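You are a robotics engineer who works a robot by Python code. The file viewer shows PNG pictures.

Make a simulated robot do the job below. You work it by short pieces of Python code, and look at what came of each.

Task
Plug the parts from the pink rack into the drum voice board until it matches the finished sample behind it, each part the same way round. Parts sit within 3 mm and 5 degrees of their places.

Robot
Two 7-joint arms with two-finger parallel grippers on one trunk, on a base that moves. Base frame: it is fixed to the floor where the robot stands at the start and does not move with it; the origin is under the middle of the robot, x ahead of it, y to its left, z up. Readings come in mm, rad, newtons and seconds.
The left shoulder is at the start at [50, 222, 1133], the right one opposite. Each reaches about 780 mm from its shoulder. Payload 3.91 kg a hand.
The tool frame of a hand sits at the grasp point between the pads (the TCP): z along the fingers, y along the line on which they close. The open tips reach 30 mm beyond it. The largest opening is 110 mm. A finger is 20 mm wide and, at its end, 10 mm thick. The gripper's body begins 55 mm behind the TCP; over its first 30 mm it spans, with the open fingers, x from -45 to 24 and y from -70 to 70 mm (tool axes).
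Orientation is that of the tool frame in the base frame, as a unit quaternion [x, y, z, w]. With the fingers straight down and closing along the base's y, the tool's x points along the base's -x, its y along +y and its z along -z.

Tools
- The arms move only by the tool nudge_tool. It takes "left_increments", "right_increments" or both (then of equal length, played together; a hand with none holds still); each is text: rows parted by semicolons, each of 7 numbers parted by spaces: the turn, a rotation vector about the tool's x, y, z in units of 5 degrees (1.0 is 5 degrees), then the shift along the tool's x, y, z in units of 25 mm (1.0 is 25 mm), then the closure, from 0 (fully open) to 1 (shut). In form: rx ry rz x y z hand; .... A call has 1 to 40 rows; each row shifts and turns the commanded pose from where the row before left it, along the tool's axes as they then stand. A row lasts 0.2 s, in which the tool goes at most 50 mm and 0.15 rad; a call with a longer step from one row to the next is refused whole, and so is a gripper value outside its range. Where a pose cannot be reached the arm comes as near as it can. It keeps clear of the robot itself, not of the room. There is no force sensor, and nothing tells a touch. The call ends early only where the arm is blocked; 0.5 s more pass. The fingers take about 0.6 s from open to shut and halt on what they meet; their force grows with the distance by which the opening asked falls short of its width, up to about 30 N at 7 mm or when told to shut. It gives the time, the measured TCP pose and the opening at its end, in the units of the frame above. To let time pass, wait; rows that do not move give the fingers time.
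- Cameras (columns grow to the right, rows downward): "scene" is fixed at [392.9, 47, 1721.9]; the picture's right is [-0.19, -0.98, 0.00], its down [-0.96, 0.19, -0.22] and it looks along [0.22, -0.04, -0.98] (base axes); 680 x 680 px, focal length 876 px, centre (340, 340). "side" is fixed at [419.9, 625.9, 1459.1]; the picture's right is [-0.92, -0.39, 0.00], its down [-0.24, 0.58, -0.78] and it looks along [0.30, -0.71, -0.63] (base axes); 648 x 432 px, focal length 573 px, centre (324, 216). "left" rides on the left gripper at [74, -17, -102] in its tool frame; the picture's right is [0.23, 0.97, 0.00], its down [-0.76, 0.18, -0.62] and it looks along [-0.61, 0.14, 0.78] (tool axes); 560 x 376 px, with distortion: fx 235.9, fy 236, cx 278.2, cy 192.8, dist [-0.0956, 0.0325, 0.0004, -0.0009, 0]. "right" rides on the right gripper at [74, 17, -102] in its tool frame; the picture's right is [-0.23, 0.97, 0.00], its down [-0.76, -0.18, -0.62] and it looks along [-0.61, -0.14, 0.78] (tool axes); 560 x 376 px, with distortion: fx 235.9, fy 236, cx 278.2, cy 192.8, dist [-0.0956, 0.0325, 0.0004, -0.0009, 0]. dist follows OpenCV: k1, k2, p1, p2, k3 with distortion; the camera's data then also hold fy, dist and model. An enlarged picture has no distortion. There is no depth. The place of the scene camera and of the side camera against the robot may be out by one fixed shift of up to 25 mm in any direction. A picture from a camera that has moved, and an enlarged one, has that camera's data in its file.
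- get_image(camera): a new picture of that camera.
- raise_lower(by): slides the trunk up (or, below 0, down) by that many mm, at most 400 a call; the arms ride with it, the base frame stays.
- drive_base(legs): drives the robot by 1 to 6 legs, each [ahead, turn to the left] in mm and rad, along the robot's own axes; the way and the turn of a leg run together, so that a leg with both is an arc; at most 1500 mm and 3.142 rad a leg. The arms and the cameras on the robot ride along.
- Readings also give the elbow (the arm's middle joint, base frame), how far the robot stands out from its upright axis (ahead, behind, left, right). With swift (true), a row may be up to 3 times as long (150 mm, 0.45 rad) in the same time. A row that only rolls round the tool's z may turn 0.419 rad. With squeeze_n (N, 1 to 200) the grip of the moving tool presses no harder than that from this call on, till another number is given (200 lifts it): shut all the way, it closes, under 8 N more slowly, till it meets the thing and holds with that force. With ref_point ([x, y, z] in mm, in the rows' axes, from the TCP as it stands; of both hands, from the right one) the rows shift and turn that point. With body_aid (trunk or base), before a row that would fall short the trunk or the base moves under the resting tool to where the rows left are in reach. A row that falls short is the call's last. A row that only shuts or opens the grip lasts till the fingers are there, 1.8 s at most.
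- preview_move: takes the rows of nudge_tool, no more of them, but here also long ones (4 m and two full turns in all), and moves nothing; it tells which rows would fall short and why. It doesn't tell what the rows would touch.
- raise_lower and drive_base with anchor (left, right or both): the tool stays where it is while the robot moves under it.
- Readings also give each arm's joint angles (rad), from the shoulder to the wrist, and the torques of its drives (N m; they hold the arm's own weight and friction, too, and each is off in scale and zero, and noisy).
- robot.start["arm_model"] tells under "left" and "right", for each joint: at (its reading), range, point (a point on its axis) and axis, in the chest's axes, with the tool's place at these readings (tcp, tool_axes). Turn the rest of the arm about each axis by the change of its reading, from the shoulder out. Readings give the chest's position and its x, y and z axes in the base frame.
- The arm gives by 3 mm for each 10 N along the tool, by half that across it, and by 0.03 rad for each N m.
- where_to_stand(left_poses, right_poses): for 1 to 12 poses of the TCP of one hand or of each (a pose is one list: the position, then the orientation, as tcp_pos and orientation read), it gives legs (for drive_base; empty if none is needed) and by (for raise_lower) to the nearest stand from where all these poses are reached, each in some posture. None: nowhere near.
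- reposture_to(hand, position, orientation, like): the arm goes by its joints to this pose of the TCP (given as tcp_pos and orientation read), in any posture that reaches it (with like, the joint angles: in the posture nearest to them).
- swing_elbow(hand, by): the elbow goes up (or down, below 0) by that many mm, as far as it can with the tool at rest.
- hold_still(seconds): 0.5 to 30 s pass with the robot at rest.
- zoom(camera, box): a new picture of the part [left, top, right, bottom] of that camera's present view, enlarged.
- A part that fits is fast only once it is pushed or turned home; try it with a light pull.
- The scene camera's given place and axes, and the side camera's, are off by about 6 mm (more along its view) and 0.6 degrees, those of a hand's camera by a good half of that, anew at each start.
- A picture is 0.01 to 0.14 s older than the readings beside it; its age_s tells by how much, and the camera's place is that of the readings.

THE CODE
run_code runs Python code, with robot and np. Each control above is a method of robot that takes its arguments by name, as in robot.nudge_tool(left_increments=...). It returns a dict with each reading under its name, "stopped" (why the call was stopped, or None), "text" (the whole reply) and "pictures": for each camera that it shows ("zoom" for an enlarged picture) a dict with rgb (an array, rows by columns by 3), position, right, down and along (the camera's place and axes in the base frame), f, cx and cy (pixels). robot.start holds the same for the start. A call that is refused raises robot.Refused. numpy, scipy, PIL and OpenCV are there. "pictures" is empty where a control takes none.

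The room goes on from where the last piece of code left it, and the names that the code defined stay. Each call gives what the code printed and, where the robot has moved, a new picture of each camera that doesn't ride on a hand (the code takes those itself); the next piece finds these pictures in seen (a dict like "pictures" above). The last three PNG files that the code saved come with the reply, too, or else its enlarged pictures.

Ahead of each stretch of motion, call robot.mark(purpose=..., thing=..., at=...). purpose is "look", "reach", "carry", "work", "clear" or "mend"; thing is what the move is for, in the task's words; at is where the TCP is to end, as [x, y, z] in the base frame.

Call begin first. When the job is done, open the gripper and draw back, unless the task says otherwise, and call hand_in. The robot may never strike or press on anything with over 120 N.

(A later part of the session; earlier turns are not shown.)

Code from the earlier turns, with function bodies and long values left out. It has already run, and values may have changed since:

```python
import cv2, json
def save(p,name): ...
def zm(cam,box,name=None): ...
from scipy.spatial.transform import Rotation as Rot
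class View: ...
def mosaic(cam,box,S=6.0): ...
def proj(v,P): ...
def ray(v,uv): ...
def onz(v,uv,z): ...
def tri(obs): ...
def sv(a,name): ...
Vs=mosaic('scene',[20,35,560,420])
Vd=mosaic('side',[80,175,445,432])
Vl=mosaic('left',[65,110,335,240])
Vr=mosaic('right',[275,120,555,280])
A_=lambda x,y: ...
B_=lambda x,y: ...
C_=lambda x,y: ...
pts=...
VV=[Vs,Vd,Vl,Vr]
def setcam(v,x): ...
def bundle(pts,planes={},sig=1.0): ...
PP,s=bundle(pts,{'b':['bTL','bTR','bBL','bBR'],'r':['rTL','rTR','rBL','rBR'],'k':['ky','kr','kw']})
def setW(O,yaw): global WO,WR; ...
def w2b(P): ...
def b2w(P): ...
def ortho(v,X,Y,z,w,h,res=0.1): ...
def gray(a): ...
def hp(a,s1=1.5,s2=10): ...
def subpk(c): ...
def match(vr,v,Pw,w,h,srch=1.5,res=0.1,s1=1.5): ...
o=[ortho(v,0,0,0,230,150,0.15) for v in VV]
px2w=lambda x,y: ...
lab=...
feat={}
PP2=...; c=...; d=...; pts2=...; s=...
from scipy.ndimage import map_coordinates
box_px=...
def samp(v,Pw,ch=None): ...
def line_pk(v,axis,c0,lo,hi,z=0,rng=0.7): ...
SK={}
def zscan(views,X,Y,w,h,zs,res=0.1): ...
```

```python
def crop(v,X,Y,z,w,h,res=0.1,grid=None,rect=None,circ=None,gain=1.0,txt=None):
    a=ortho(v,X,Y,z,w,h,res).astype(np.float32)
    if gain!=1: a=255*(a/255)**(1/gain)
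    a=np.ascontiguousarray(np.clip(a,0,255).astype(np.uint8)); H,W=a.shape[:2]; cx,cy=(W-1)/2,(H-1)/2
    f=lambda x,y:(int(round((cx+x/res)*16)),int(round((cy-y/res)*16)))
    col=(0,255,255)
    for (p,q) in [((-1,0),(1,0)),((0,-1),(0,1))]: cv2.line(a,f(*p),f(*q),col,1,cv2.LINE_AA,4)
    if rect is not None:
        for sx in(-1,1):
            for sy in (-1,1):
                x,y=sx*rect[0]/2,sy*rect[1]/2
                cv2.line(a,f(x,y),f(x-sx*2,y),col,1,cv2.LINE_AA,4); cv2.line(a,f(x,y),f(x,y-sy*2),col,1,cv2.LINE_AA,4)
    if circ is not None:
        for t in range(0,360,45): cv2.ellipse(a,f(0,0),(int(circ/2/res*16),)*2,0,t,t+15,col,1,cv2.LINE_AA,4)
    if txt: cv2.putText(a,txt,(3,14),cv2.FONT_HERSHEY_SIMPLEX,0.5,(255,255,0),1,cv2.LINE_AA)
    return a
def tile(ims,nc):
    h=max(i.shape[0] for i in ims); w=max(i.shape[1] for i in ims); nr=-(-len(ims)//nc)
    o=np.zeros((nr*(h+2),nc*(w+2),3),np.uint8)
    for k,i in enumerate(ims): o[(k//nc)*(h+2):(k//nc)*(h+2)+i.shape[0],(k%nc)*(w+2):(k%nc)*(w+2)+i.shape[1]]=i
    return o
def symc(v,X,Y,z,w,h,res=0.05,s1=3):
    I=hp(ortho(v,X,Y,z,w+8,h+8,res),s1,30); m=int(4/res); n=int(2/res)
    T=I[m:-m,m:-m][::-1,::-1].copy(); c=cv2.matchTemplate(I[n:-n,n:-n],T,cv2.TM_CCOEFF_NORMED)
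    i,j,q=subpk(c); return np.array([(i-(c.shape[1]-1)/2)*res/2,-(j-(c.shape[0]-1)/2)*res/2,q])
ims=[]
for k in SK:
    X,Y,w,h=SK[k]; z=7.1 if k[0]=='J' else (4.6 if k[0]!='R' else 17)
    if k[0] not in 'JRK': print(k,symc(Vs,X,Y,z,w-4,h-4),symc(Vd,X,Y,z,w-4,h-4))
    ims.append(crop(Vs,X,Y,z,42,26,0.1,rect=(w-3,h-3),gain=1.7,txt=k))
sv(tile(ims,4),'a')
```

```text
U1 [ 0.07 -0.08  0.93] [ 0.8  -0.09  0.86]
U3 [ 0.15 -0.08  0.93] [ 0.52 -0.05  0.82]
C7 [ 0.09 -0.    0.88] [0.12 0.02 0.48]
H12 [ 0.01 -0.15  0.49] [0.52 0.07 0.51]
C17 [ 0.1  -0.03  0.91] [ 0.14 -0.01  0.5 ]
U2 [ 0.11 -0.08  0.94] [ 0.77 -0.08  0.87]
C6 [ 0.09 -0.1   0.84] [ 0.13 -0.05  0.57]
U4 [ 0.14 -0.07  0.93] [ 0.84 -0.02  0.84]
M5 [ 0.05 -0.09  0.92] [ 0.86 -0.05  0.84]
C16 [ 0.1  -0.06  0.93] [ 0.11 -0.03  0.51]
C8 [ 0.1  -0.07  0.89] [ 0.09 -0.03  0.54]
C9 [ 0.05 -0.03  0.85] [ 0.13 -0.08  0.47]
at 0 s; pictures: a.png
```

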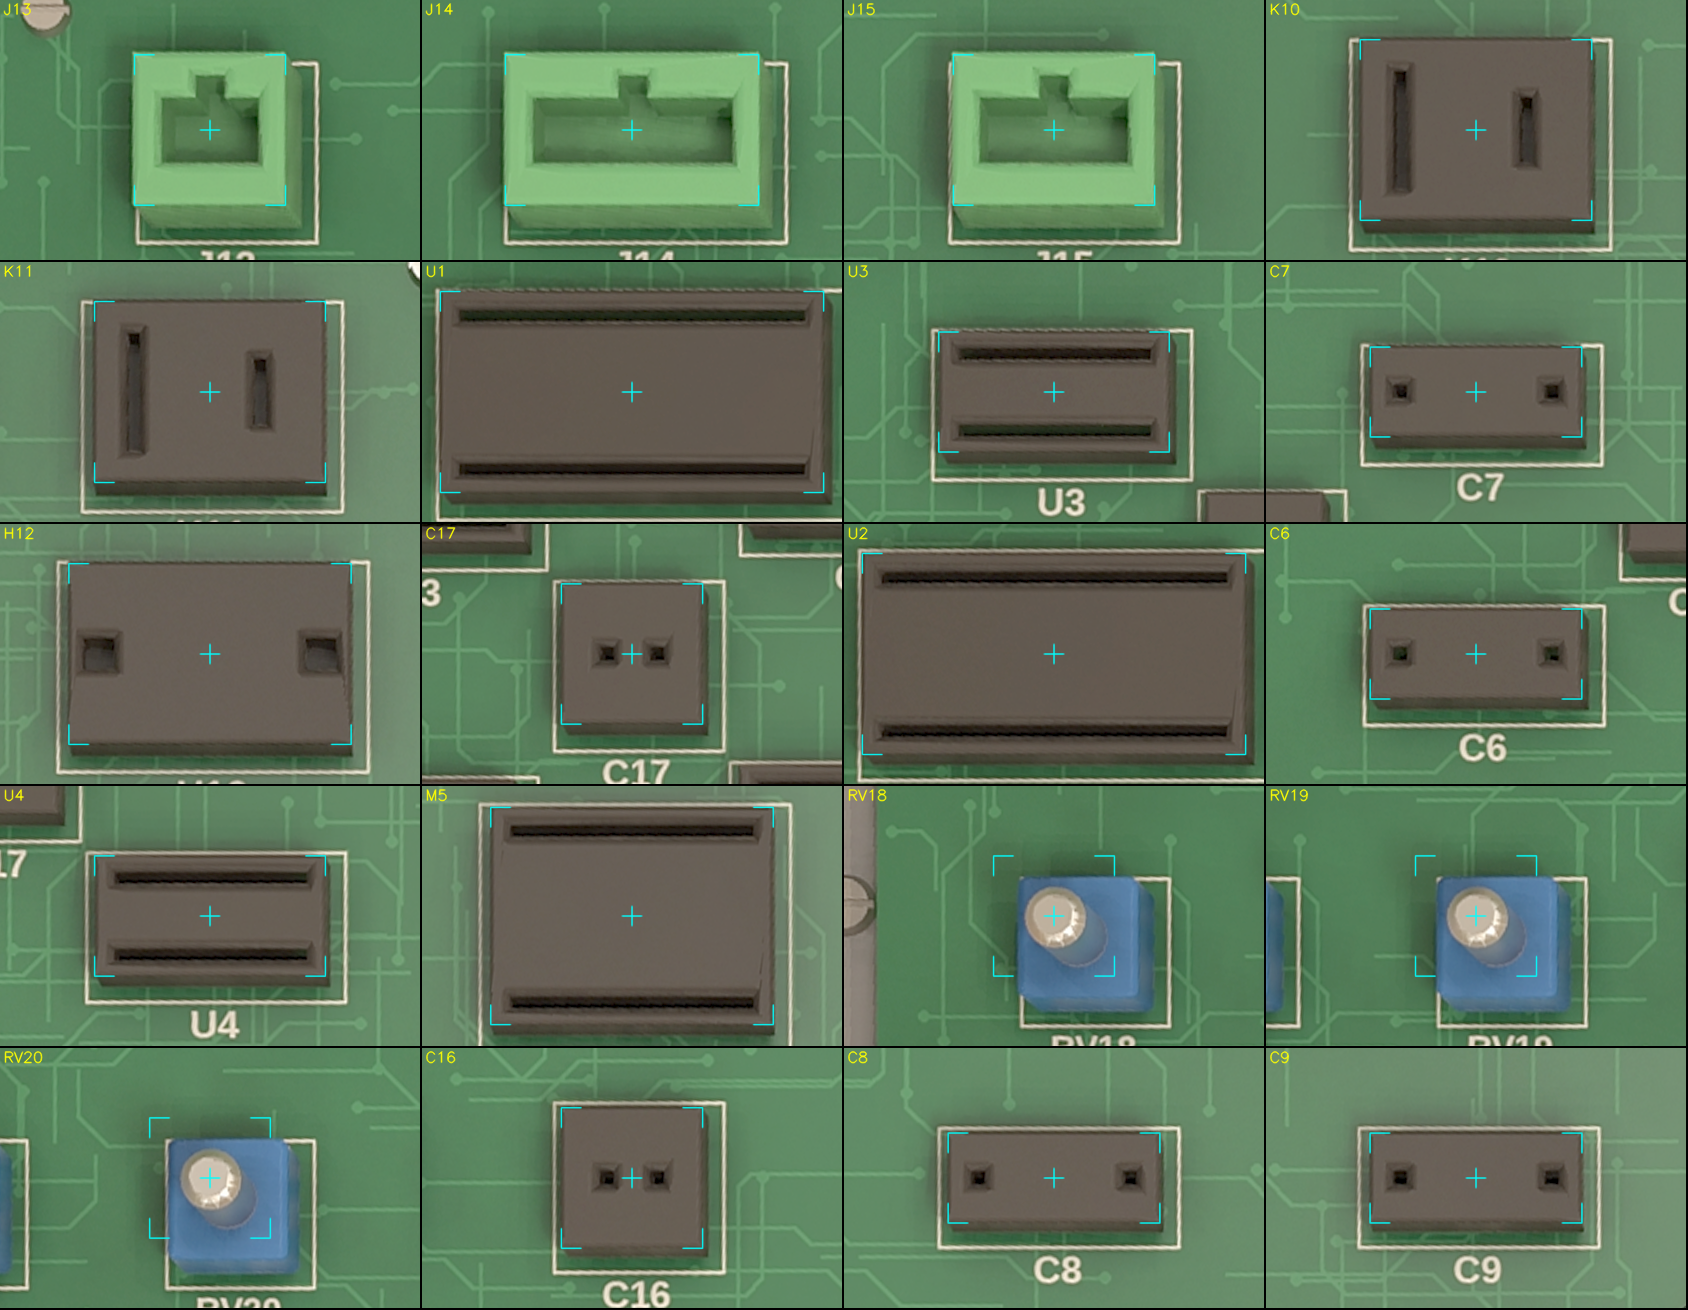

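```python
for k in SK: SK[k][0]+=0.07
# rack parts: scene px of top centre, side px of top centre, size
rp=dict(C17=(B_(229,308),C_(678,423),(13,13)),RV20=(B_(526,285),C_(771,323),(16,16)),U3=(B_(720,268),C_(821,276),(20,6.5)),C6=(B_(970,212),C_(883,168),(18,8)),C9=(B_(1216,179),C_(942,87),(18,8)),
U2=(B_(266,560),C_(819,514),(36,14)),M5=(B_(512,528),C_(887,423),(30,21)),C8=(B_(764,469),C_(952,294),(18,8)),K11=(B_(1013,432),C_(1013,206),(19,15)),J14=(B_(1260,395),C_(1069,124),(20,11)),
C7=(B_(300,768),C_(963,535),(18,8)),K10=(B_(553,731),C_(1028,434),(19,15)),J13=(B_(805,696),C_(1089,341),(10,11)),C16=(B_(1061,646),C_(1148,227),(13,13)),RV18=(B_(1224,640),C_(1188,185),(16,16)),
H12=(B_(337,999),C_(1113,586),(28,22)),J15=(B_(592,964),C_(1172,481),(15,11)),RV19=(B_(799,857),C_(1180,374),(16,16)),U1=(B_(1090,898),C_(1281,311),(36,14)),U4=(B_(1340,861),C_(1331,223),(20,6.5)))
PT={}
for k,(a,b,sz) in rp.items():
    P,e=tri([(Vs,a),(Vd,b)]); PT[k]=list(b2w(P))+list(sz); print(k,np.array(PT[k]),np.round(e,2))
def showparts(keys,name):
    ims=[]
    for k in keys:
        X,Y,z,w,h=PT[k]
        for v in (Vs,Vd,Vr,Vl):
            rnd=k in('C16','C17') or k[:2]=='RV'
            ims.append(crop(v,X,Y,z,42,28,0.1,rect=None if rnd else (w,h),circ=w if rnd else None,gain=1.3,txt=k))
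    sv(tile(ims,4),name)
ks=list(PT); showparts(ks[:5],'a'); showparts(ks[5:10],'b'); showparts(ks[10:15],'c')
```

```text
C17 [167.62  73.71  19.8   13.    13.  ] [0.02 0.02]
RV20 [221.59  71.53  14.99  16.    16.  ] [0.04 0.04]
U3 [258.26  72.96   4.47  20.     6.5 ] [0.2 0.2]
C6 [304.01  73.82  12.34  18.     8.  ] [0.25 0.25]
C9 [349.49  73.75  12.16  18.     8.  ] [0.16 0.16]
U2 [167.7   31.02   3.32  36.    14.  ] [0.05 0.05]
M5 [213.05  31.18  -0.34  30.    21.  ] [0.11 0.11]
C8 [258.56  31.35  12.58  18.     8.  ] [0.04 0.04]
K11 [304.17  31.36  12.34  19.    15.  ] [0.15 0.15]
J14 [349.65  31.63  11.8   20.    11.  ] [0.16 0.16]
C7 [167.56 -11.12  13.39  18.     8.  ] [0.03 0.03]
K10 [213.17 -11.    12.19  19.    15.  ] [0.05 0.05]
J13 [258.87 -11.03  10.48  10.    11.  ] [0.07 0.07]
C16 [304.1  -11.13  19.32  13.    13.  ] [0. 0.]
RV18 [333.95 -13.03  14.38  16.    16.  ] [0.11 0.11]
H12 [167.69 -53.65  12.84  28.    22.  ] [0.09 0.09]
J15 [213.11 -53.58  11.83  15.    11.  ] [0.33 0.33]
RV19 [252.18 -40.87  14.7   16.    16.  ] [0.1 0.1]
U1 [303.72 -53.73   3.28  36.    14.  ] [0.07 0.07]
U4 [349.15 -53.8    3.22  20.     6.5 ] [0.05 0.05]
at 0 s; pictures: a.png, b.png, c.png
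```

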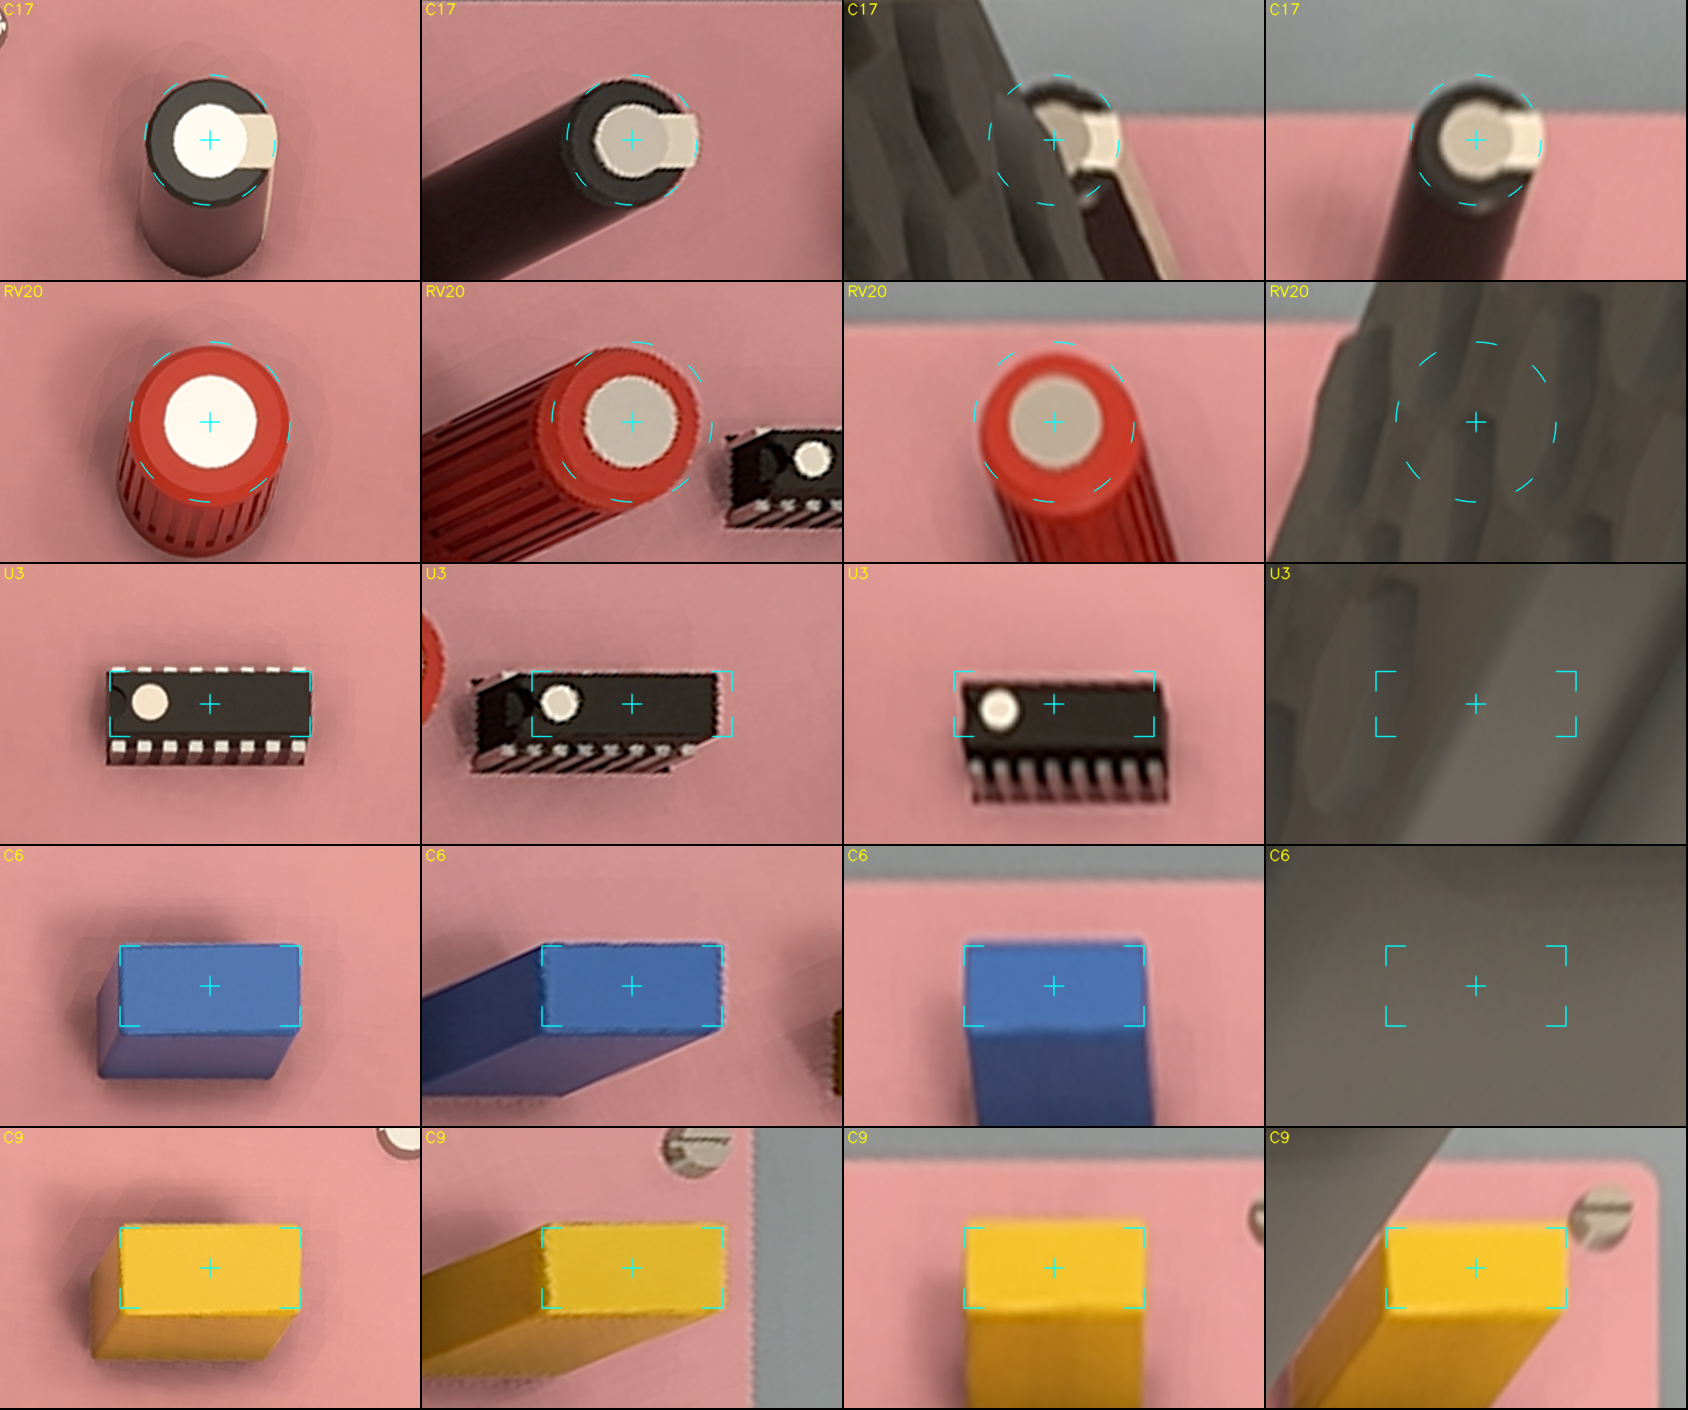

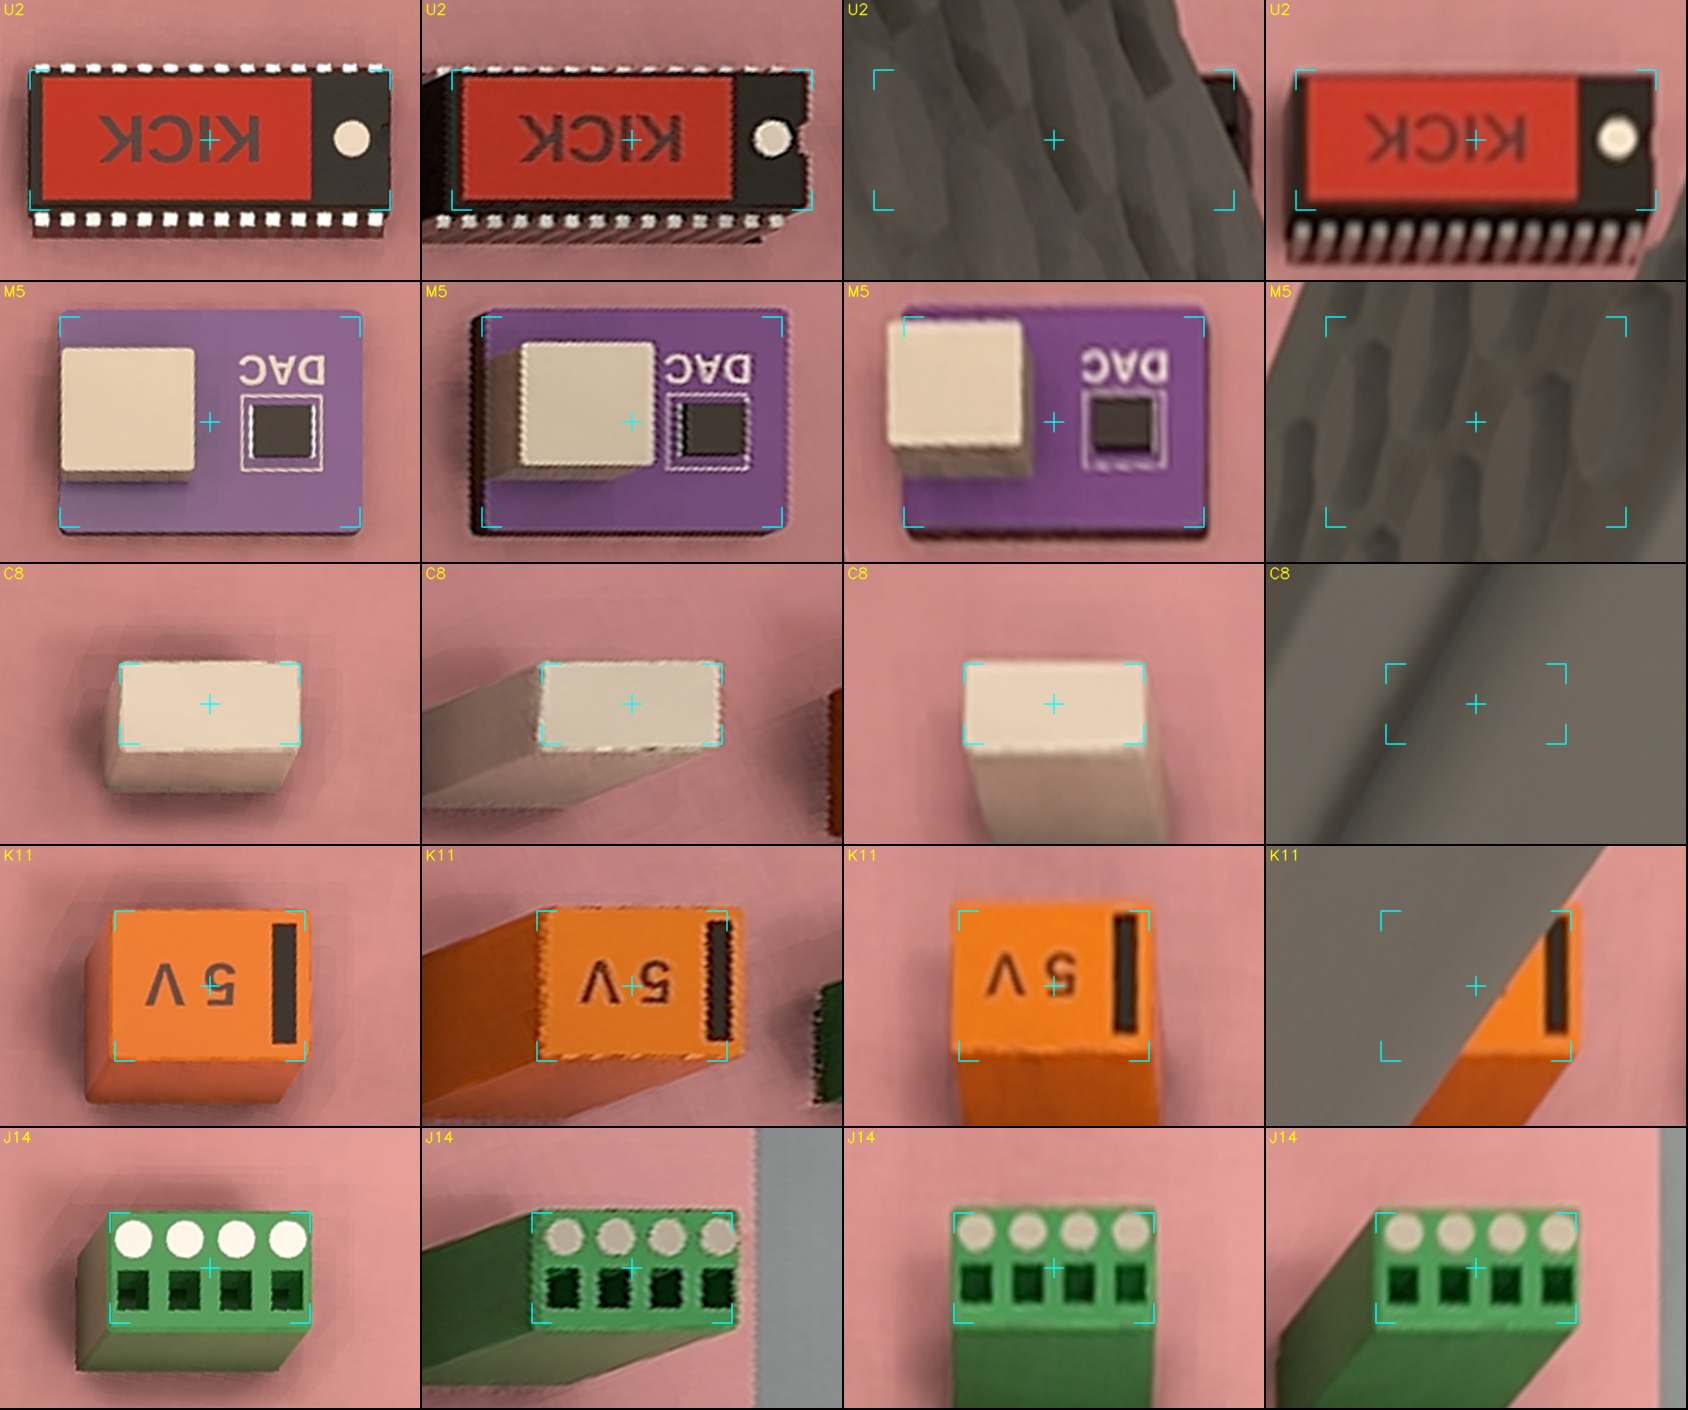

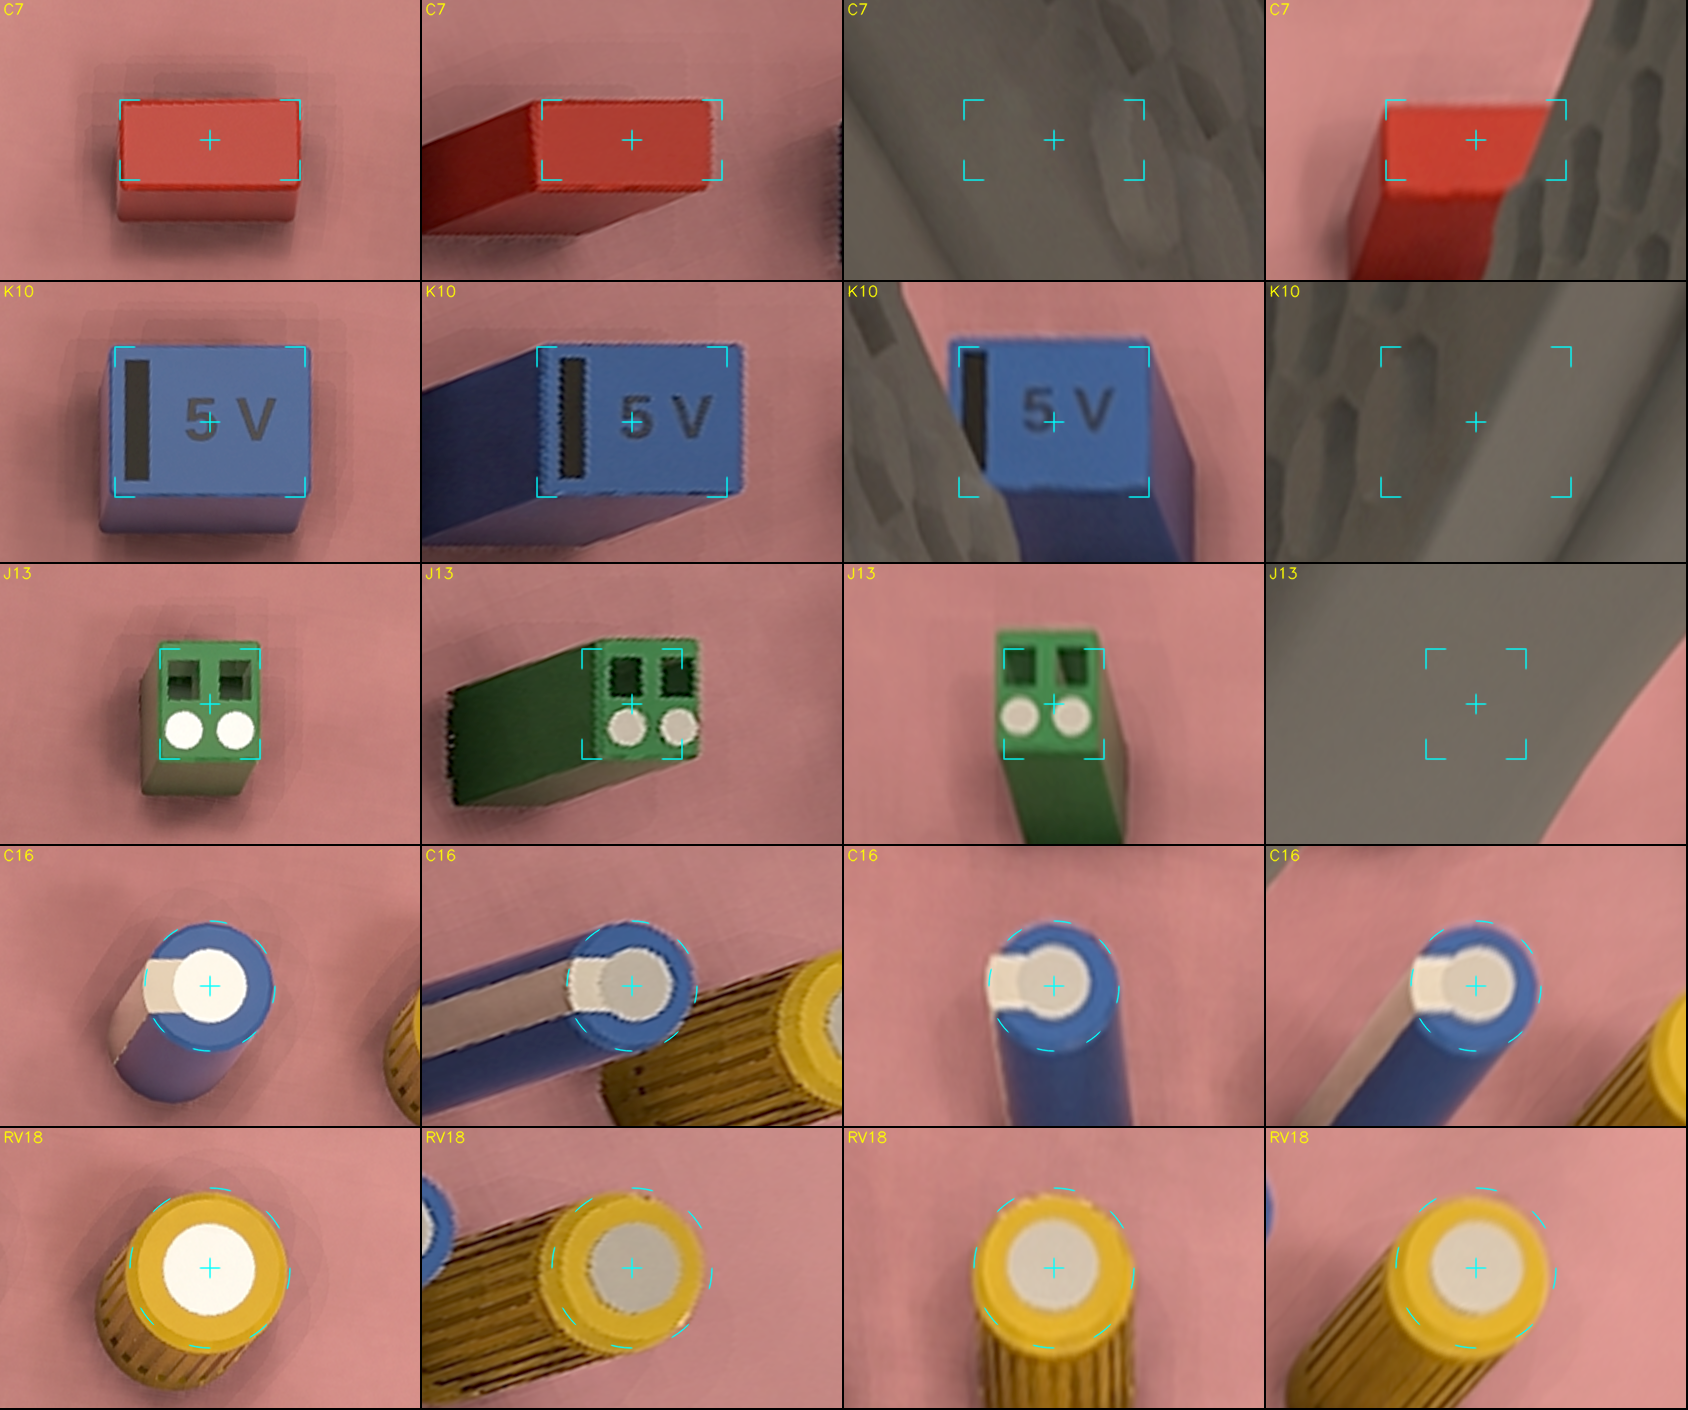

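```python
for k in PT:
    X,Y,z,w,h=PT[k]
    vs=[Vs,Vd]
    print(k,np.array(PT[k]),zscan(vs,X,Y,w*0.9 if k[0] in 'UKJMH' else w+1,h*0.85 if k[0] in 'UKJMH' else h+1,np.arange(z-3,z+3,0.1)))
showparts(ks[15:],'a')
sv(Vs.img[50:1250,0:1600],'b'); sv(Vd.img[100:1250,0:1200],'c')
```

```text
C17 [167.62  73.71  19.8   13.    13.  ] (np.float64(19.504528921305557), np.float32(0.7964216))
RV20 [221.59  71.53  14.99  16.    16.  ] (np.float64(14.792771883847116), np.float32(0.7036493))
U3 [258.26  72.96   4.47  20.     6.5 ] (np.float64(3.1727116107162616), np.float32(0.9586707))
C6 [304.01  73.82  12.34  18.     8.  ] (np.float64(12.238396419226559), np.float32(0.7867631))
C9 [349.49  73.75  12.16  18.     8.  ] (np.float64(12.364179702423428), np.float32(0.82309014))
U2 [167.7   31.02   3.32  36.    14.  ] (np.float64(3.1168851007920915), np.float32(0.96469575))
M5 [213.05  31.18  -0.34  30.    21.  ] (np.float64(0.1571381876558493), np.float32(0.46160966))
C8 [258.56  31.35  12.58  18.     8.  ] (np.float64(12.375068672254464), np.float32(0.8919276))
K11 [304.17  31.36  12.34  19.    15.  ] (np.float64(13.64369349670247), np.float32(0.97451407))
J14 [349.65  31.63  11.8   20.    11.  ] (np.float64(12.601292217696514), np.float32(0.9420427))
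C7 [167.56 -11.12  13.39  18.     8.  ] (np.float64(11.891558182115995), np.float32(0.76930624))
K10 [213.17 -11.    12.19  19.    15.  ] (np.float64(13.59106173139947), np.float32(0.96792746))
J13 [258.87 -11.03  10.48  10.    11.  ] (np.float64(12.577447581406505), np.float32(0.8896654))
C16 [304.1  -11.13  19.32  13.    13.  ] (np.float64(19.62398915178583), np.float32(0.80200255))
RV18 [333.95 -13.03  14.38  16.    16.  ] (np.float64(13.579981890240166), np.float32(0.37350205))
H12 [167.69 -53.65  12.84  28.    22.  ] (np.float64(13.644315430798347), np.float32(0.92780423))
J15 [213.11 -53.58  11.83  15.    11.  ] (np.float64(12.525027623067727), np.float32(0.9299433))
RV19 [252.18 -40.87  14.7   16.    16.  ] (np.float64(13.598724259762564), np.float32(0.6359885))
U1 [303.72 -53.73   3.28  36.    14.  ] (np.float64(3.176490811757639), np.float32(0.9563356))
U4 [349.15 -53.8    3.22  20.     6.5 ] (np.float64(3.020158296885642), np.float32(0.96006966))
at 0 s; pictures: a.png, b.png, c.png
```

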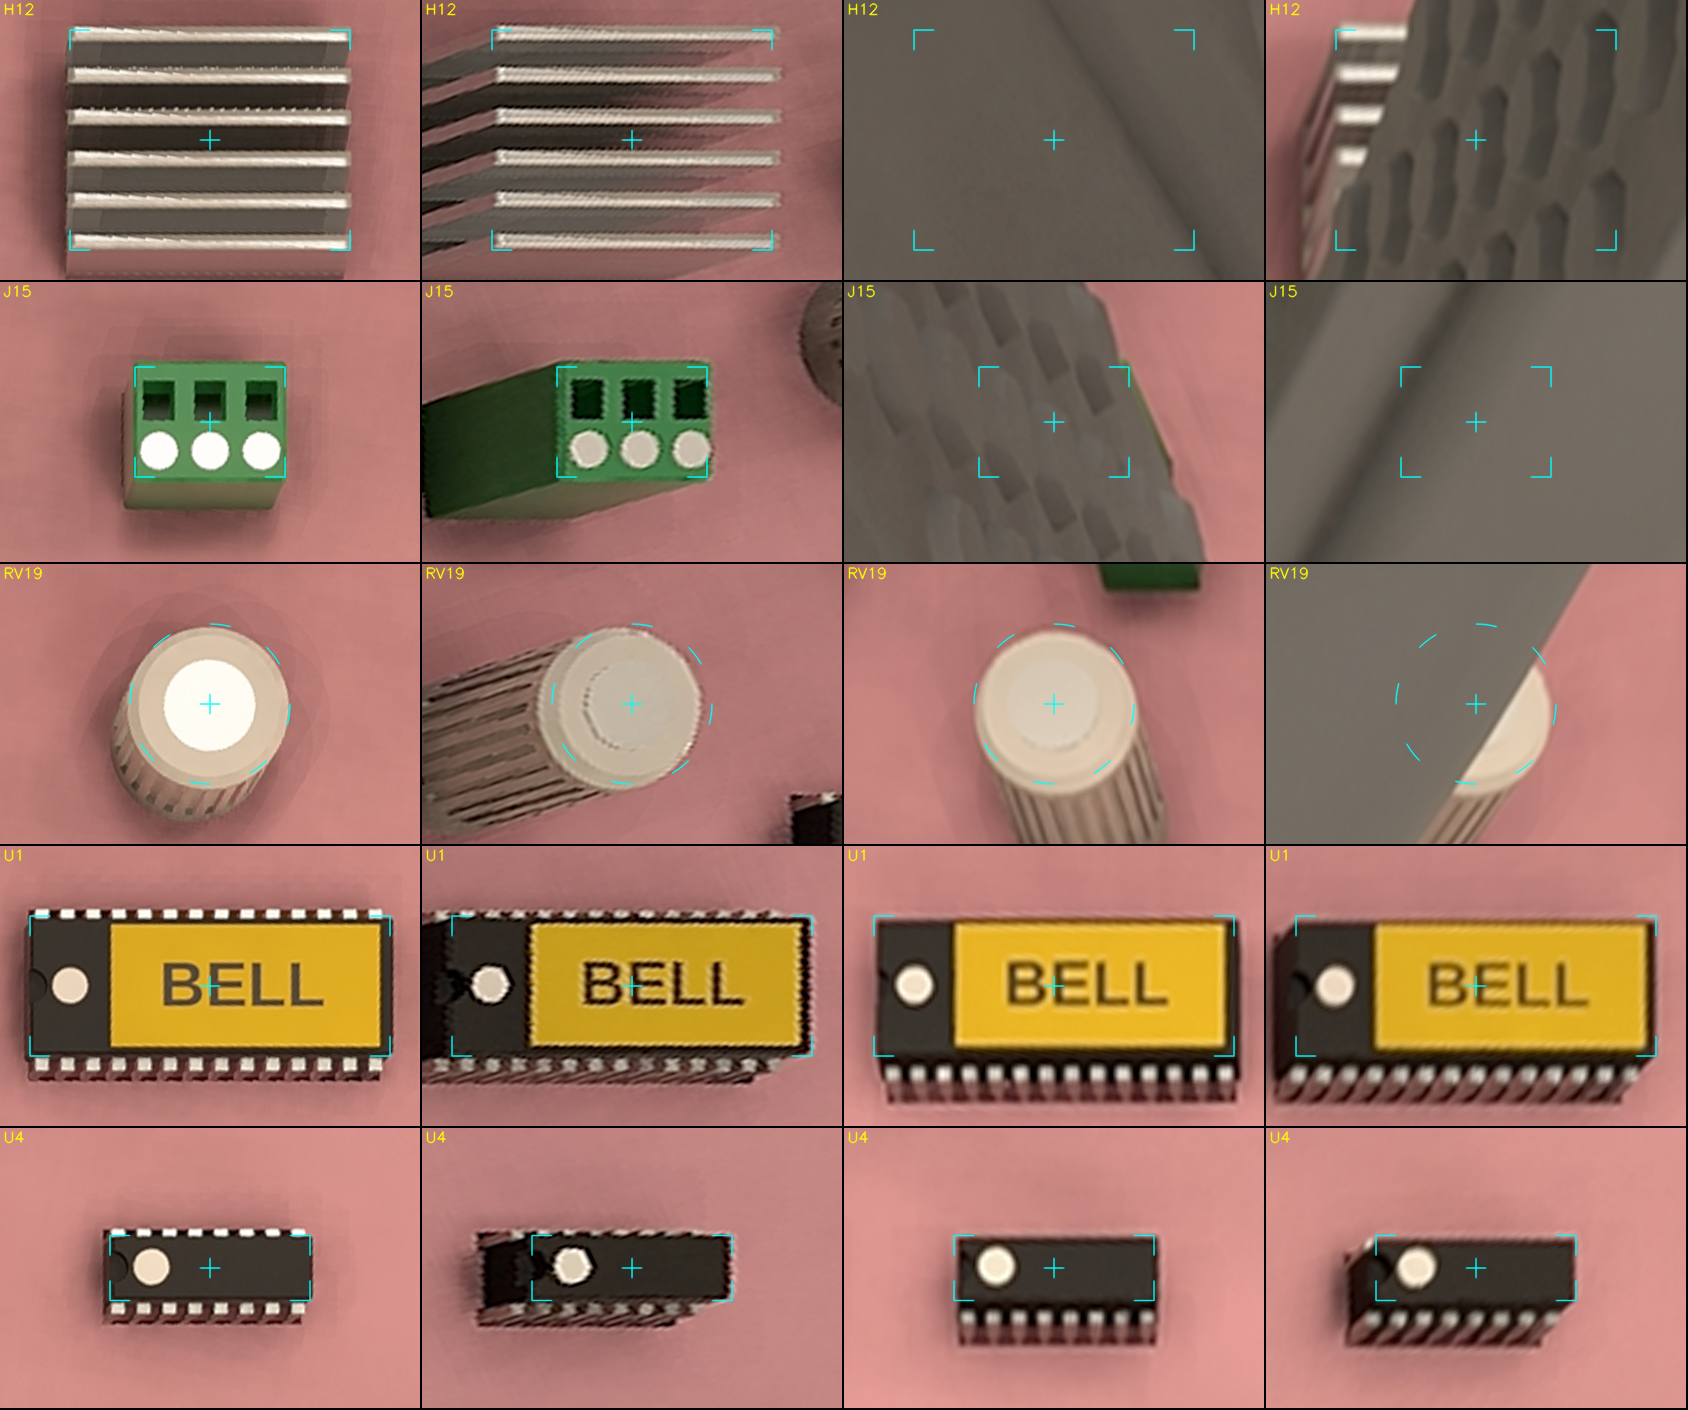

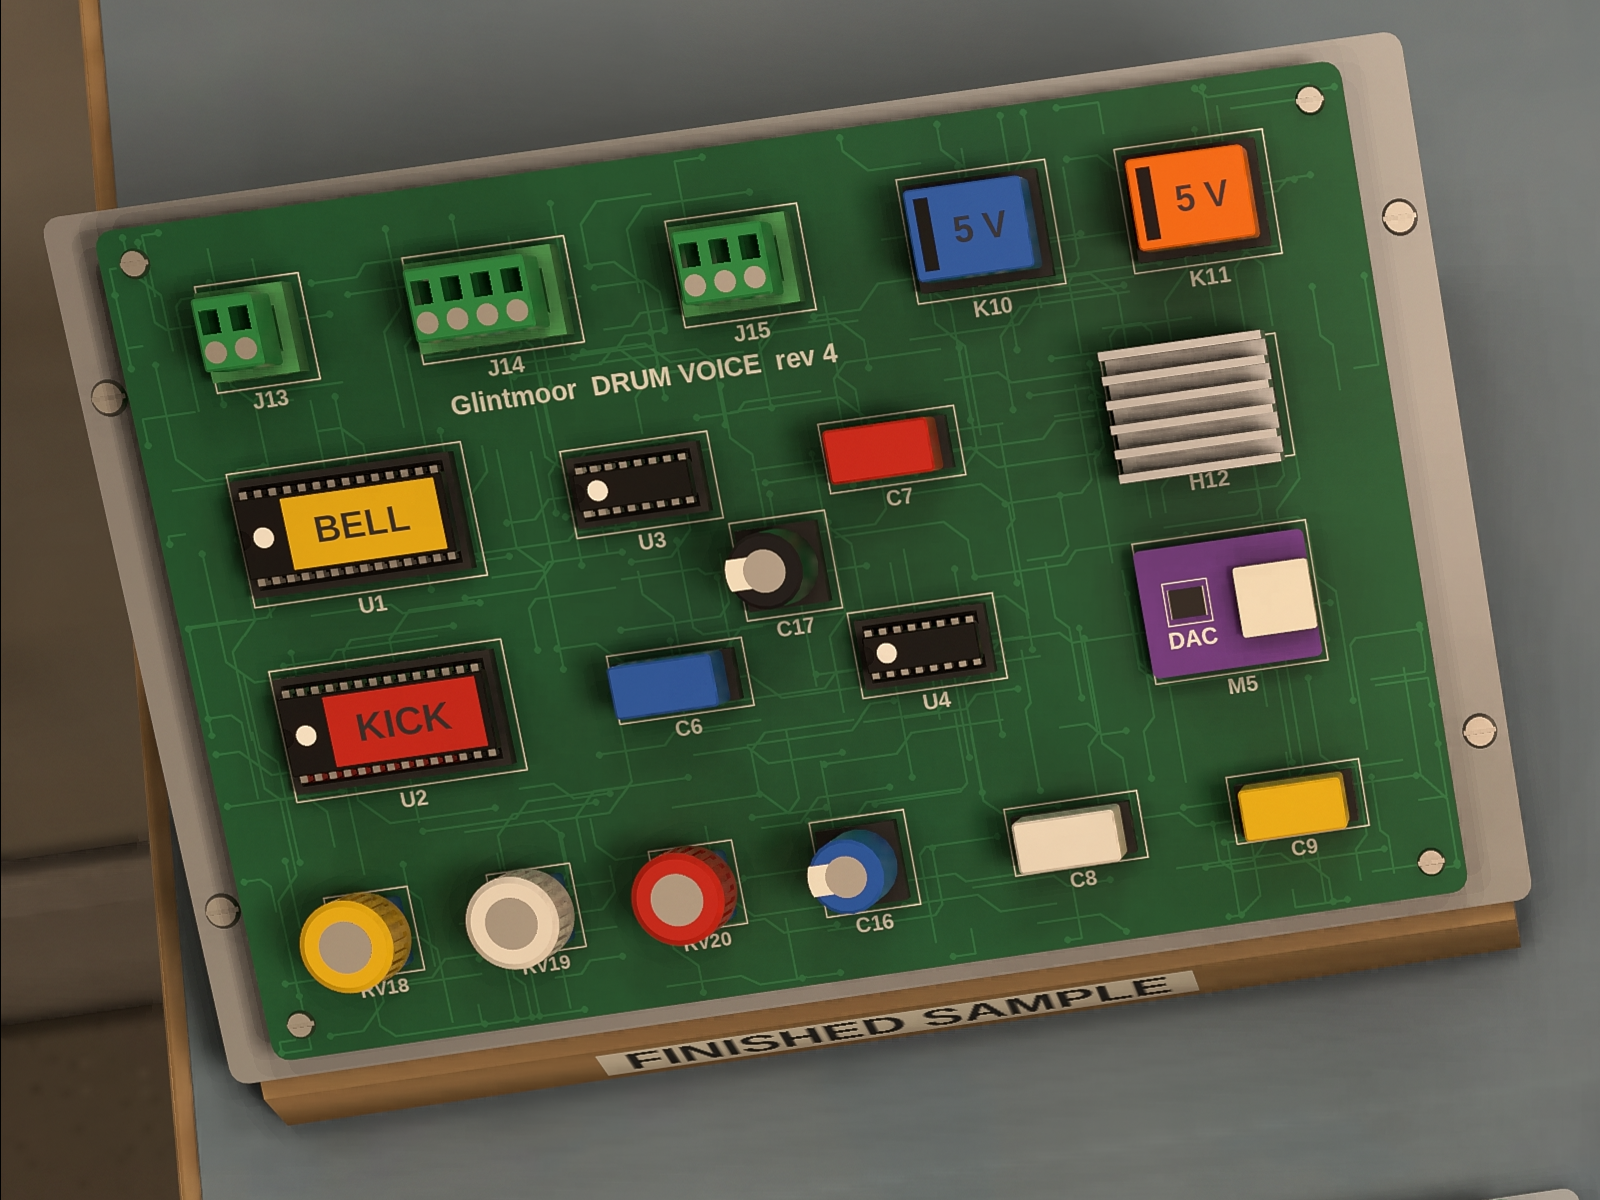

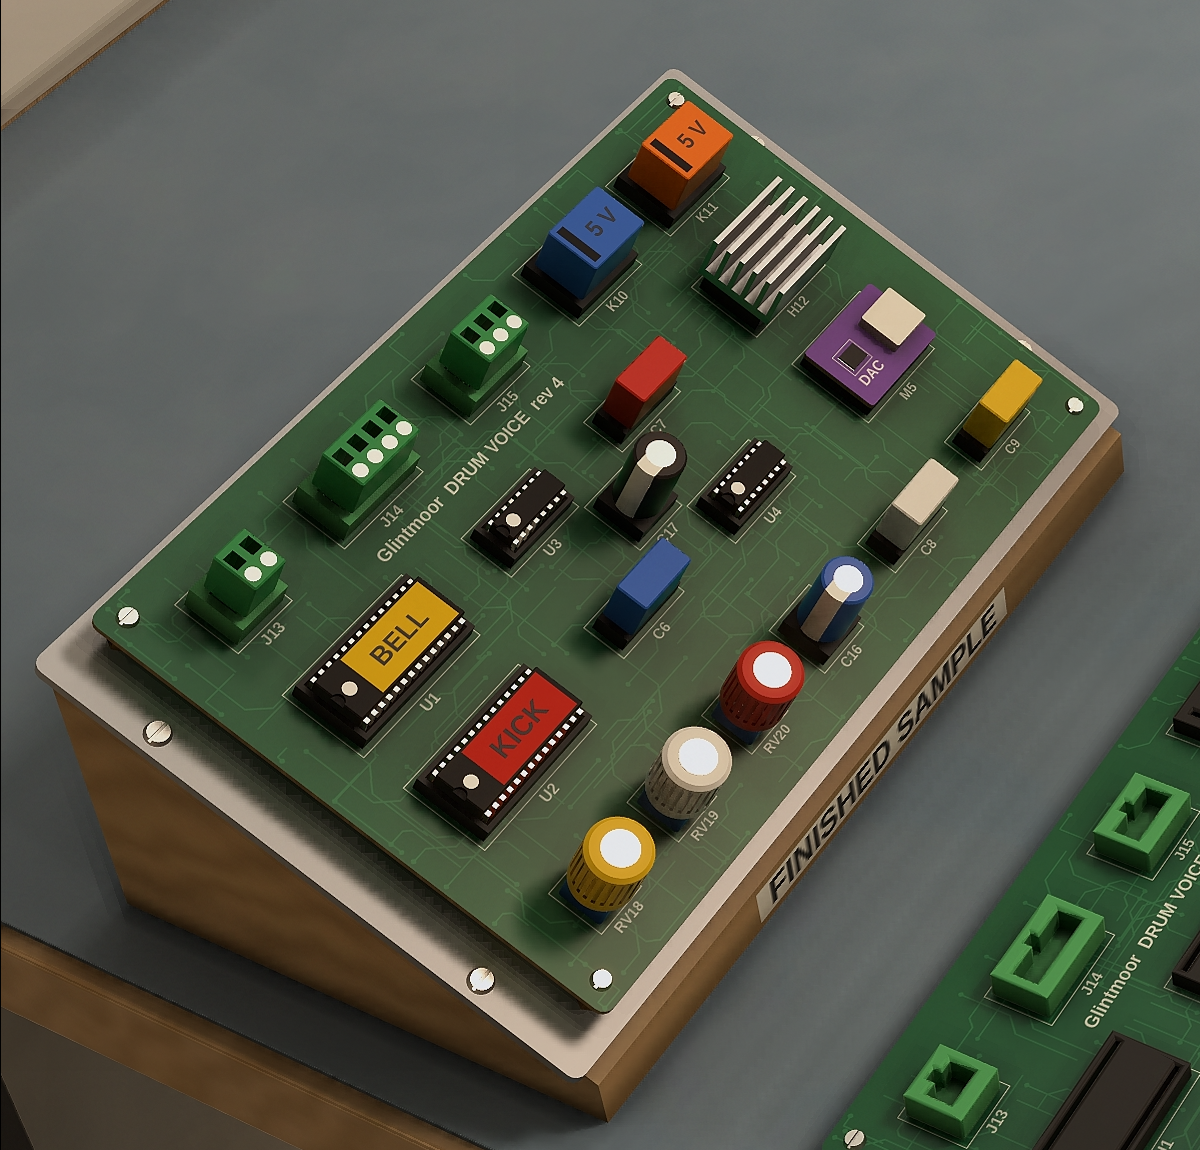

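```python
S_=lambda x,y:(x,y+50); D_=lambda x,y:(x,y+100)
sp={'bTL':(S_(133,263),D_(128,616)),'bTR':(S_(1309,99),D_(676,99)),'bBL':(S_(300,1025),D_(602,978)),'bBR':(S_(1431,861),D_(1075,404))}
Q=np.array([tri([(Vs,a),(Vd,b)])[0] for a,b in sp.values()]); Pm=np.array([b2w(PP2[k]) for k in sp])
print(b2w(Q))
Rs,_=Rot.align_vectors(Q-Q.mean(0),Pm-Pm.mean(0)); Rs=Rs.as_matrix(); Os=Q.mean(0)-Rs@Pm.mean(0)
print(Q-(Pm@Rs.T+Os))
WO_,WR_=WO.copy(),WR.copy()
WO,WR=Os,Rs
print('labels',[zscan([Vs,Vd],*feat[k][0][:2],9,4,np.arange(-2,2,0.05)) for k in ['LJ13','LK11','LC9','LU2']])
gz=dict(J=22,K=20,U=10,C=19,H=20,M=7,R=24)
SH={}
for k in SK:
    X,Y=SK[k][:2]; w,h=PT[k][3:5]; z=gz[k[0]] if k not in('C16','C17') else 26
    if k[0]=='R' or k in('C16','C17'): w=h=(11 if k[0]=='R' else 8.5)
    elif k[0]=='C': w+=1;h+=1
    else: w*=0.9;h*=0.85
    if k=='M5': X-=7; w=10;h=17
    SH[k]=zscan([Vs,Vd],X,Y,w,h,np.arange(z-4,z+4,0.1)); print(k,SH[k])
print('can',zscan([Vs,Vd],SK['M5'][0]+8,SK['M5'][1],14,13,np.arange(8,14,0.1)))
ims=[]
for k in ['U3','U1','M5','C7','K10','J14','C17','RV20','H12','J13']:
    for v in (Vs,Vd): ims.append(crop(v,SK[k][0],SK[k][1],SH[k][0],42,28,0.1,rect=PT[k][3:5],gain=1.3,txt=k))
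sv(tile(ims,4),'a')
WO,WR=WO_,WR_
print('M5 rack pcb',zscan([Vs,Vd,Vr],213.1+7,31.2,10,17,np.arange(-3,3,0.1)),'can',zscan([Vs,Vd,Vr],213.1-8,31.2,14,13,np.arange(1,7,0.1)))
# rack surface from its edge corners
for a,b in [(B_(58,252),C_(560,523)),(B_(1522,968),C_(1435,208))]: print(b2w(tri([(Vs,a),(Vd,b)])[0]))
```

```text
[[-102.91  248.8    83.04]
 [ 103.03  248.73   83.23]
 [-102.84  131.05   20.55]
 [ 103.12  131.14   20.74]]
[[ 0.04 -0.01  0.04]
 [-0.01  0.07 -0.03]
 [-0.01 -0.07 -0.02]
 [-0.02  0.01  0.01]]
labels [(np.float64(-0.09999999999999831), np.float32(0.9823947)), (np.float64(-0.09999999999999831), np.float32(0.98720556)), (np.float64(-0.34999999999999853), np.float32(0.8277151)), (np.float64(-0.1999999999999984), np.float32(0.97391075))]
J13 (np.float64(21.50000000000005), np.float32(0.9222965))
J14 (np.float64(21.50000000000005), np.float32(0.92342496))
J15 (np.float64(21.50000000000005), np.float32(0.922937))
K10 (np.float64(20.20000000000006), np.float32(0.96357733))
K11 (np.float64(20.20000000000006), np.float32(0.98198587))
U1 (np.float64(9.499999999999988), np.float32(0.98370844))
U3 (np.float64(9.399999999999988), np.float32(0.9711196))
C7 (np.float64(18.69999999999999), np.float32(0.6006685))
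H12 (np.float64(22.40000000000009), np.float32(0.6971869))
C17 (np.float64(26.10000000000006), np.float32(0.95705813))
U2 (np.float64(9.399999999999988), np.float32(0.962196))
C6 (np.float64(18.599999999999987), np.float32(0.48338747))
U4 (np.float64(9.299999999999988), np.float32(0.963613))
M5 (np.float64(6.3000000000000025), np.float32(0.8296765))
RV18 (np.float64(20.70000000000001), np.float32(0.17016067))
RV19 (np.float64(21.000000000000014), np.float32(0.5114108))
RV20 (np.float64(23.200000000000045), np.float32(0.964539))
C16 (np.float64(26.10000000000006), np.float32(0.91322947))
C8 (np.float64(18.29999999999999), np.float32(0.773914))
C9 (np.float64(18.29999999999999), np.float32(0.8017798))
can (np.float64(9.899999999999993), np.float32(0.97303194))
M5 rack pcb (np.float64(0.20000000000000284), np.float32(0.7745987)) can (np.float64(3.7000000000000024), np.float32(0.94170845))
[138.9   96.41  -2.16]
[379.36 -77.19  -4.29]
at 0 s; pictures: a.png
```

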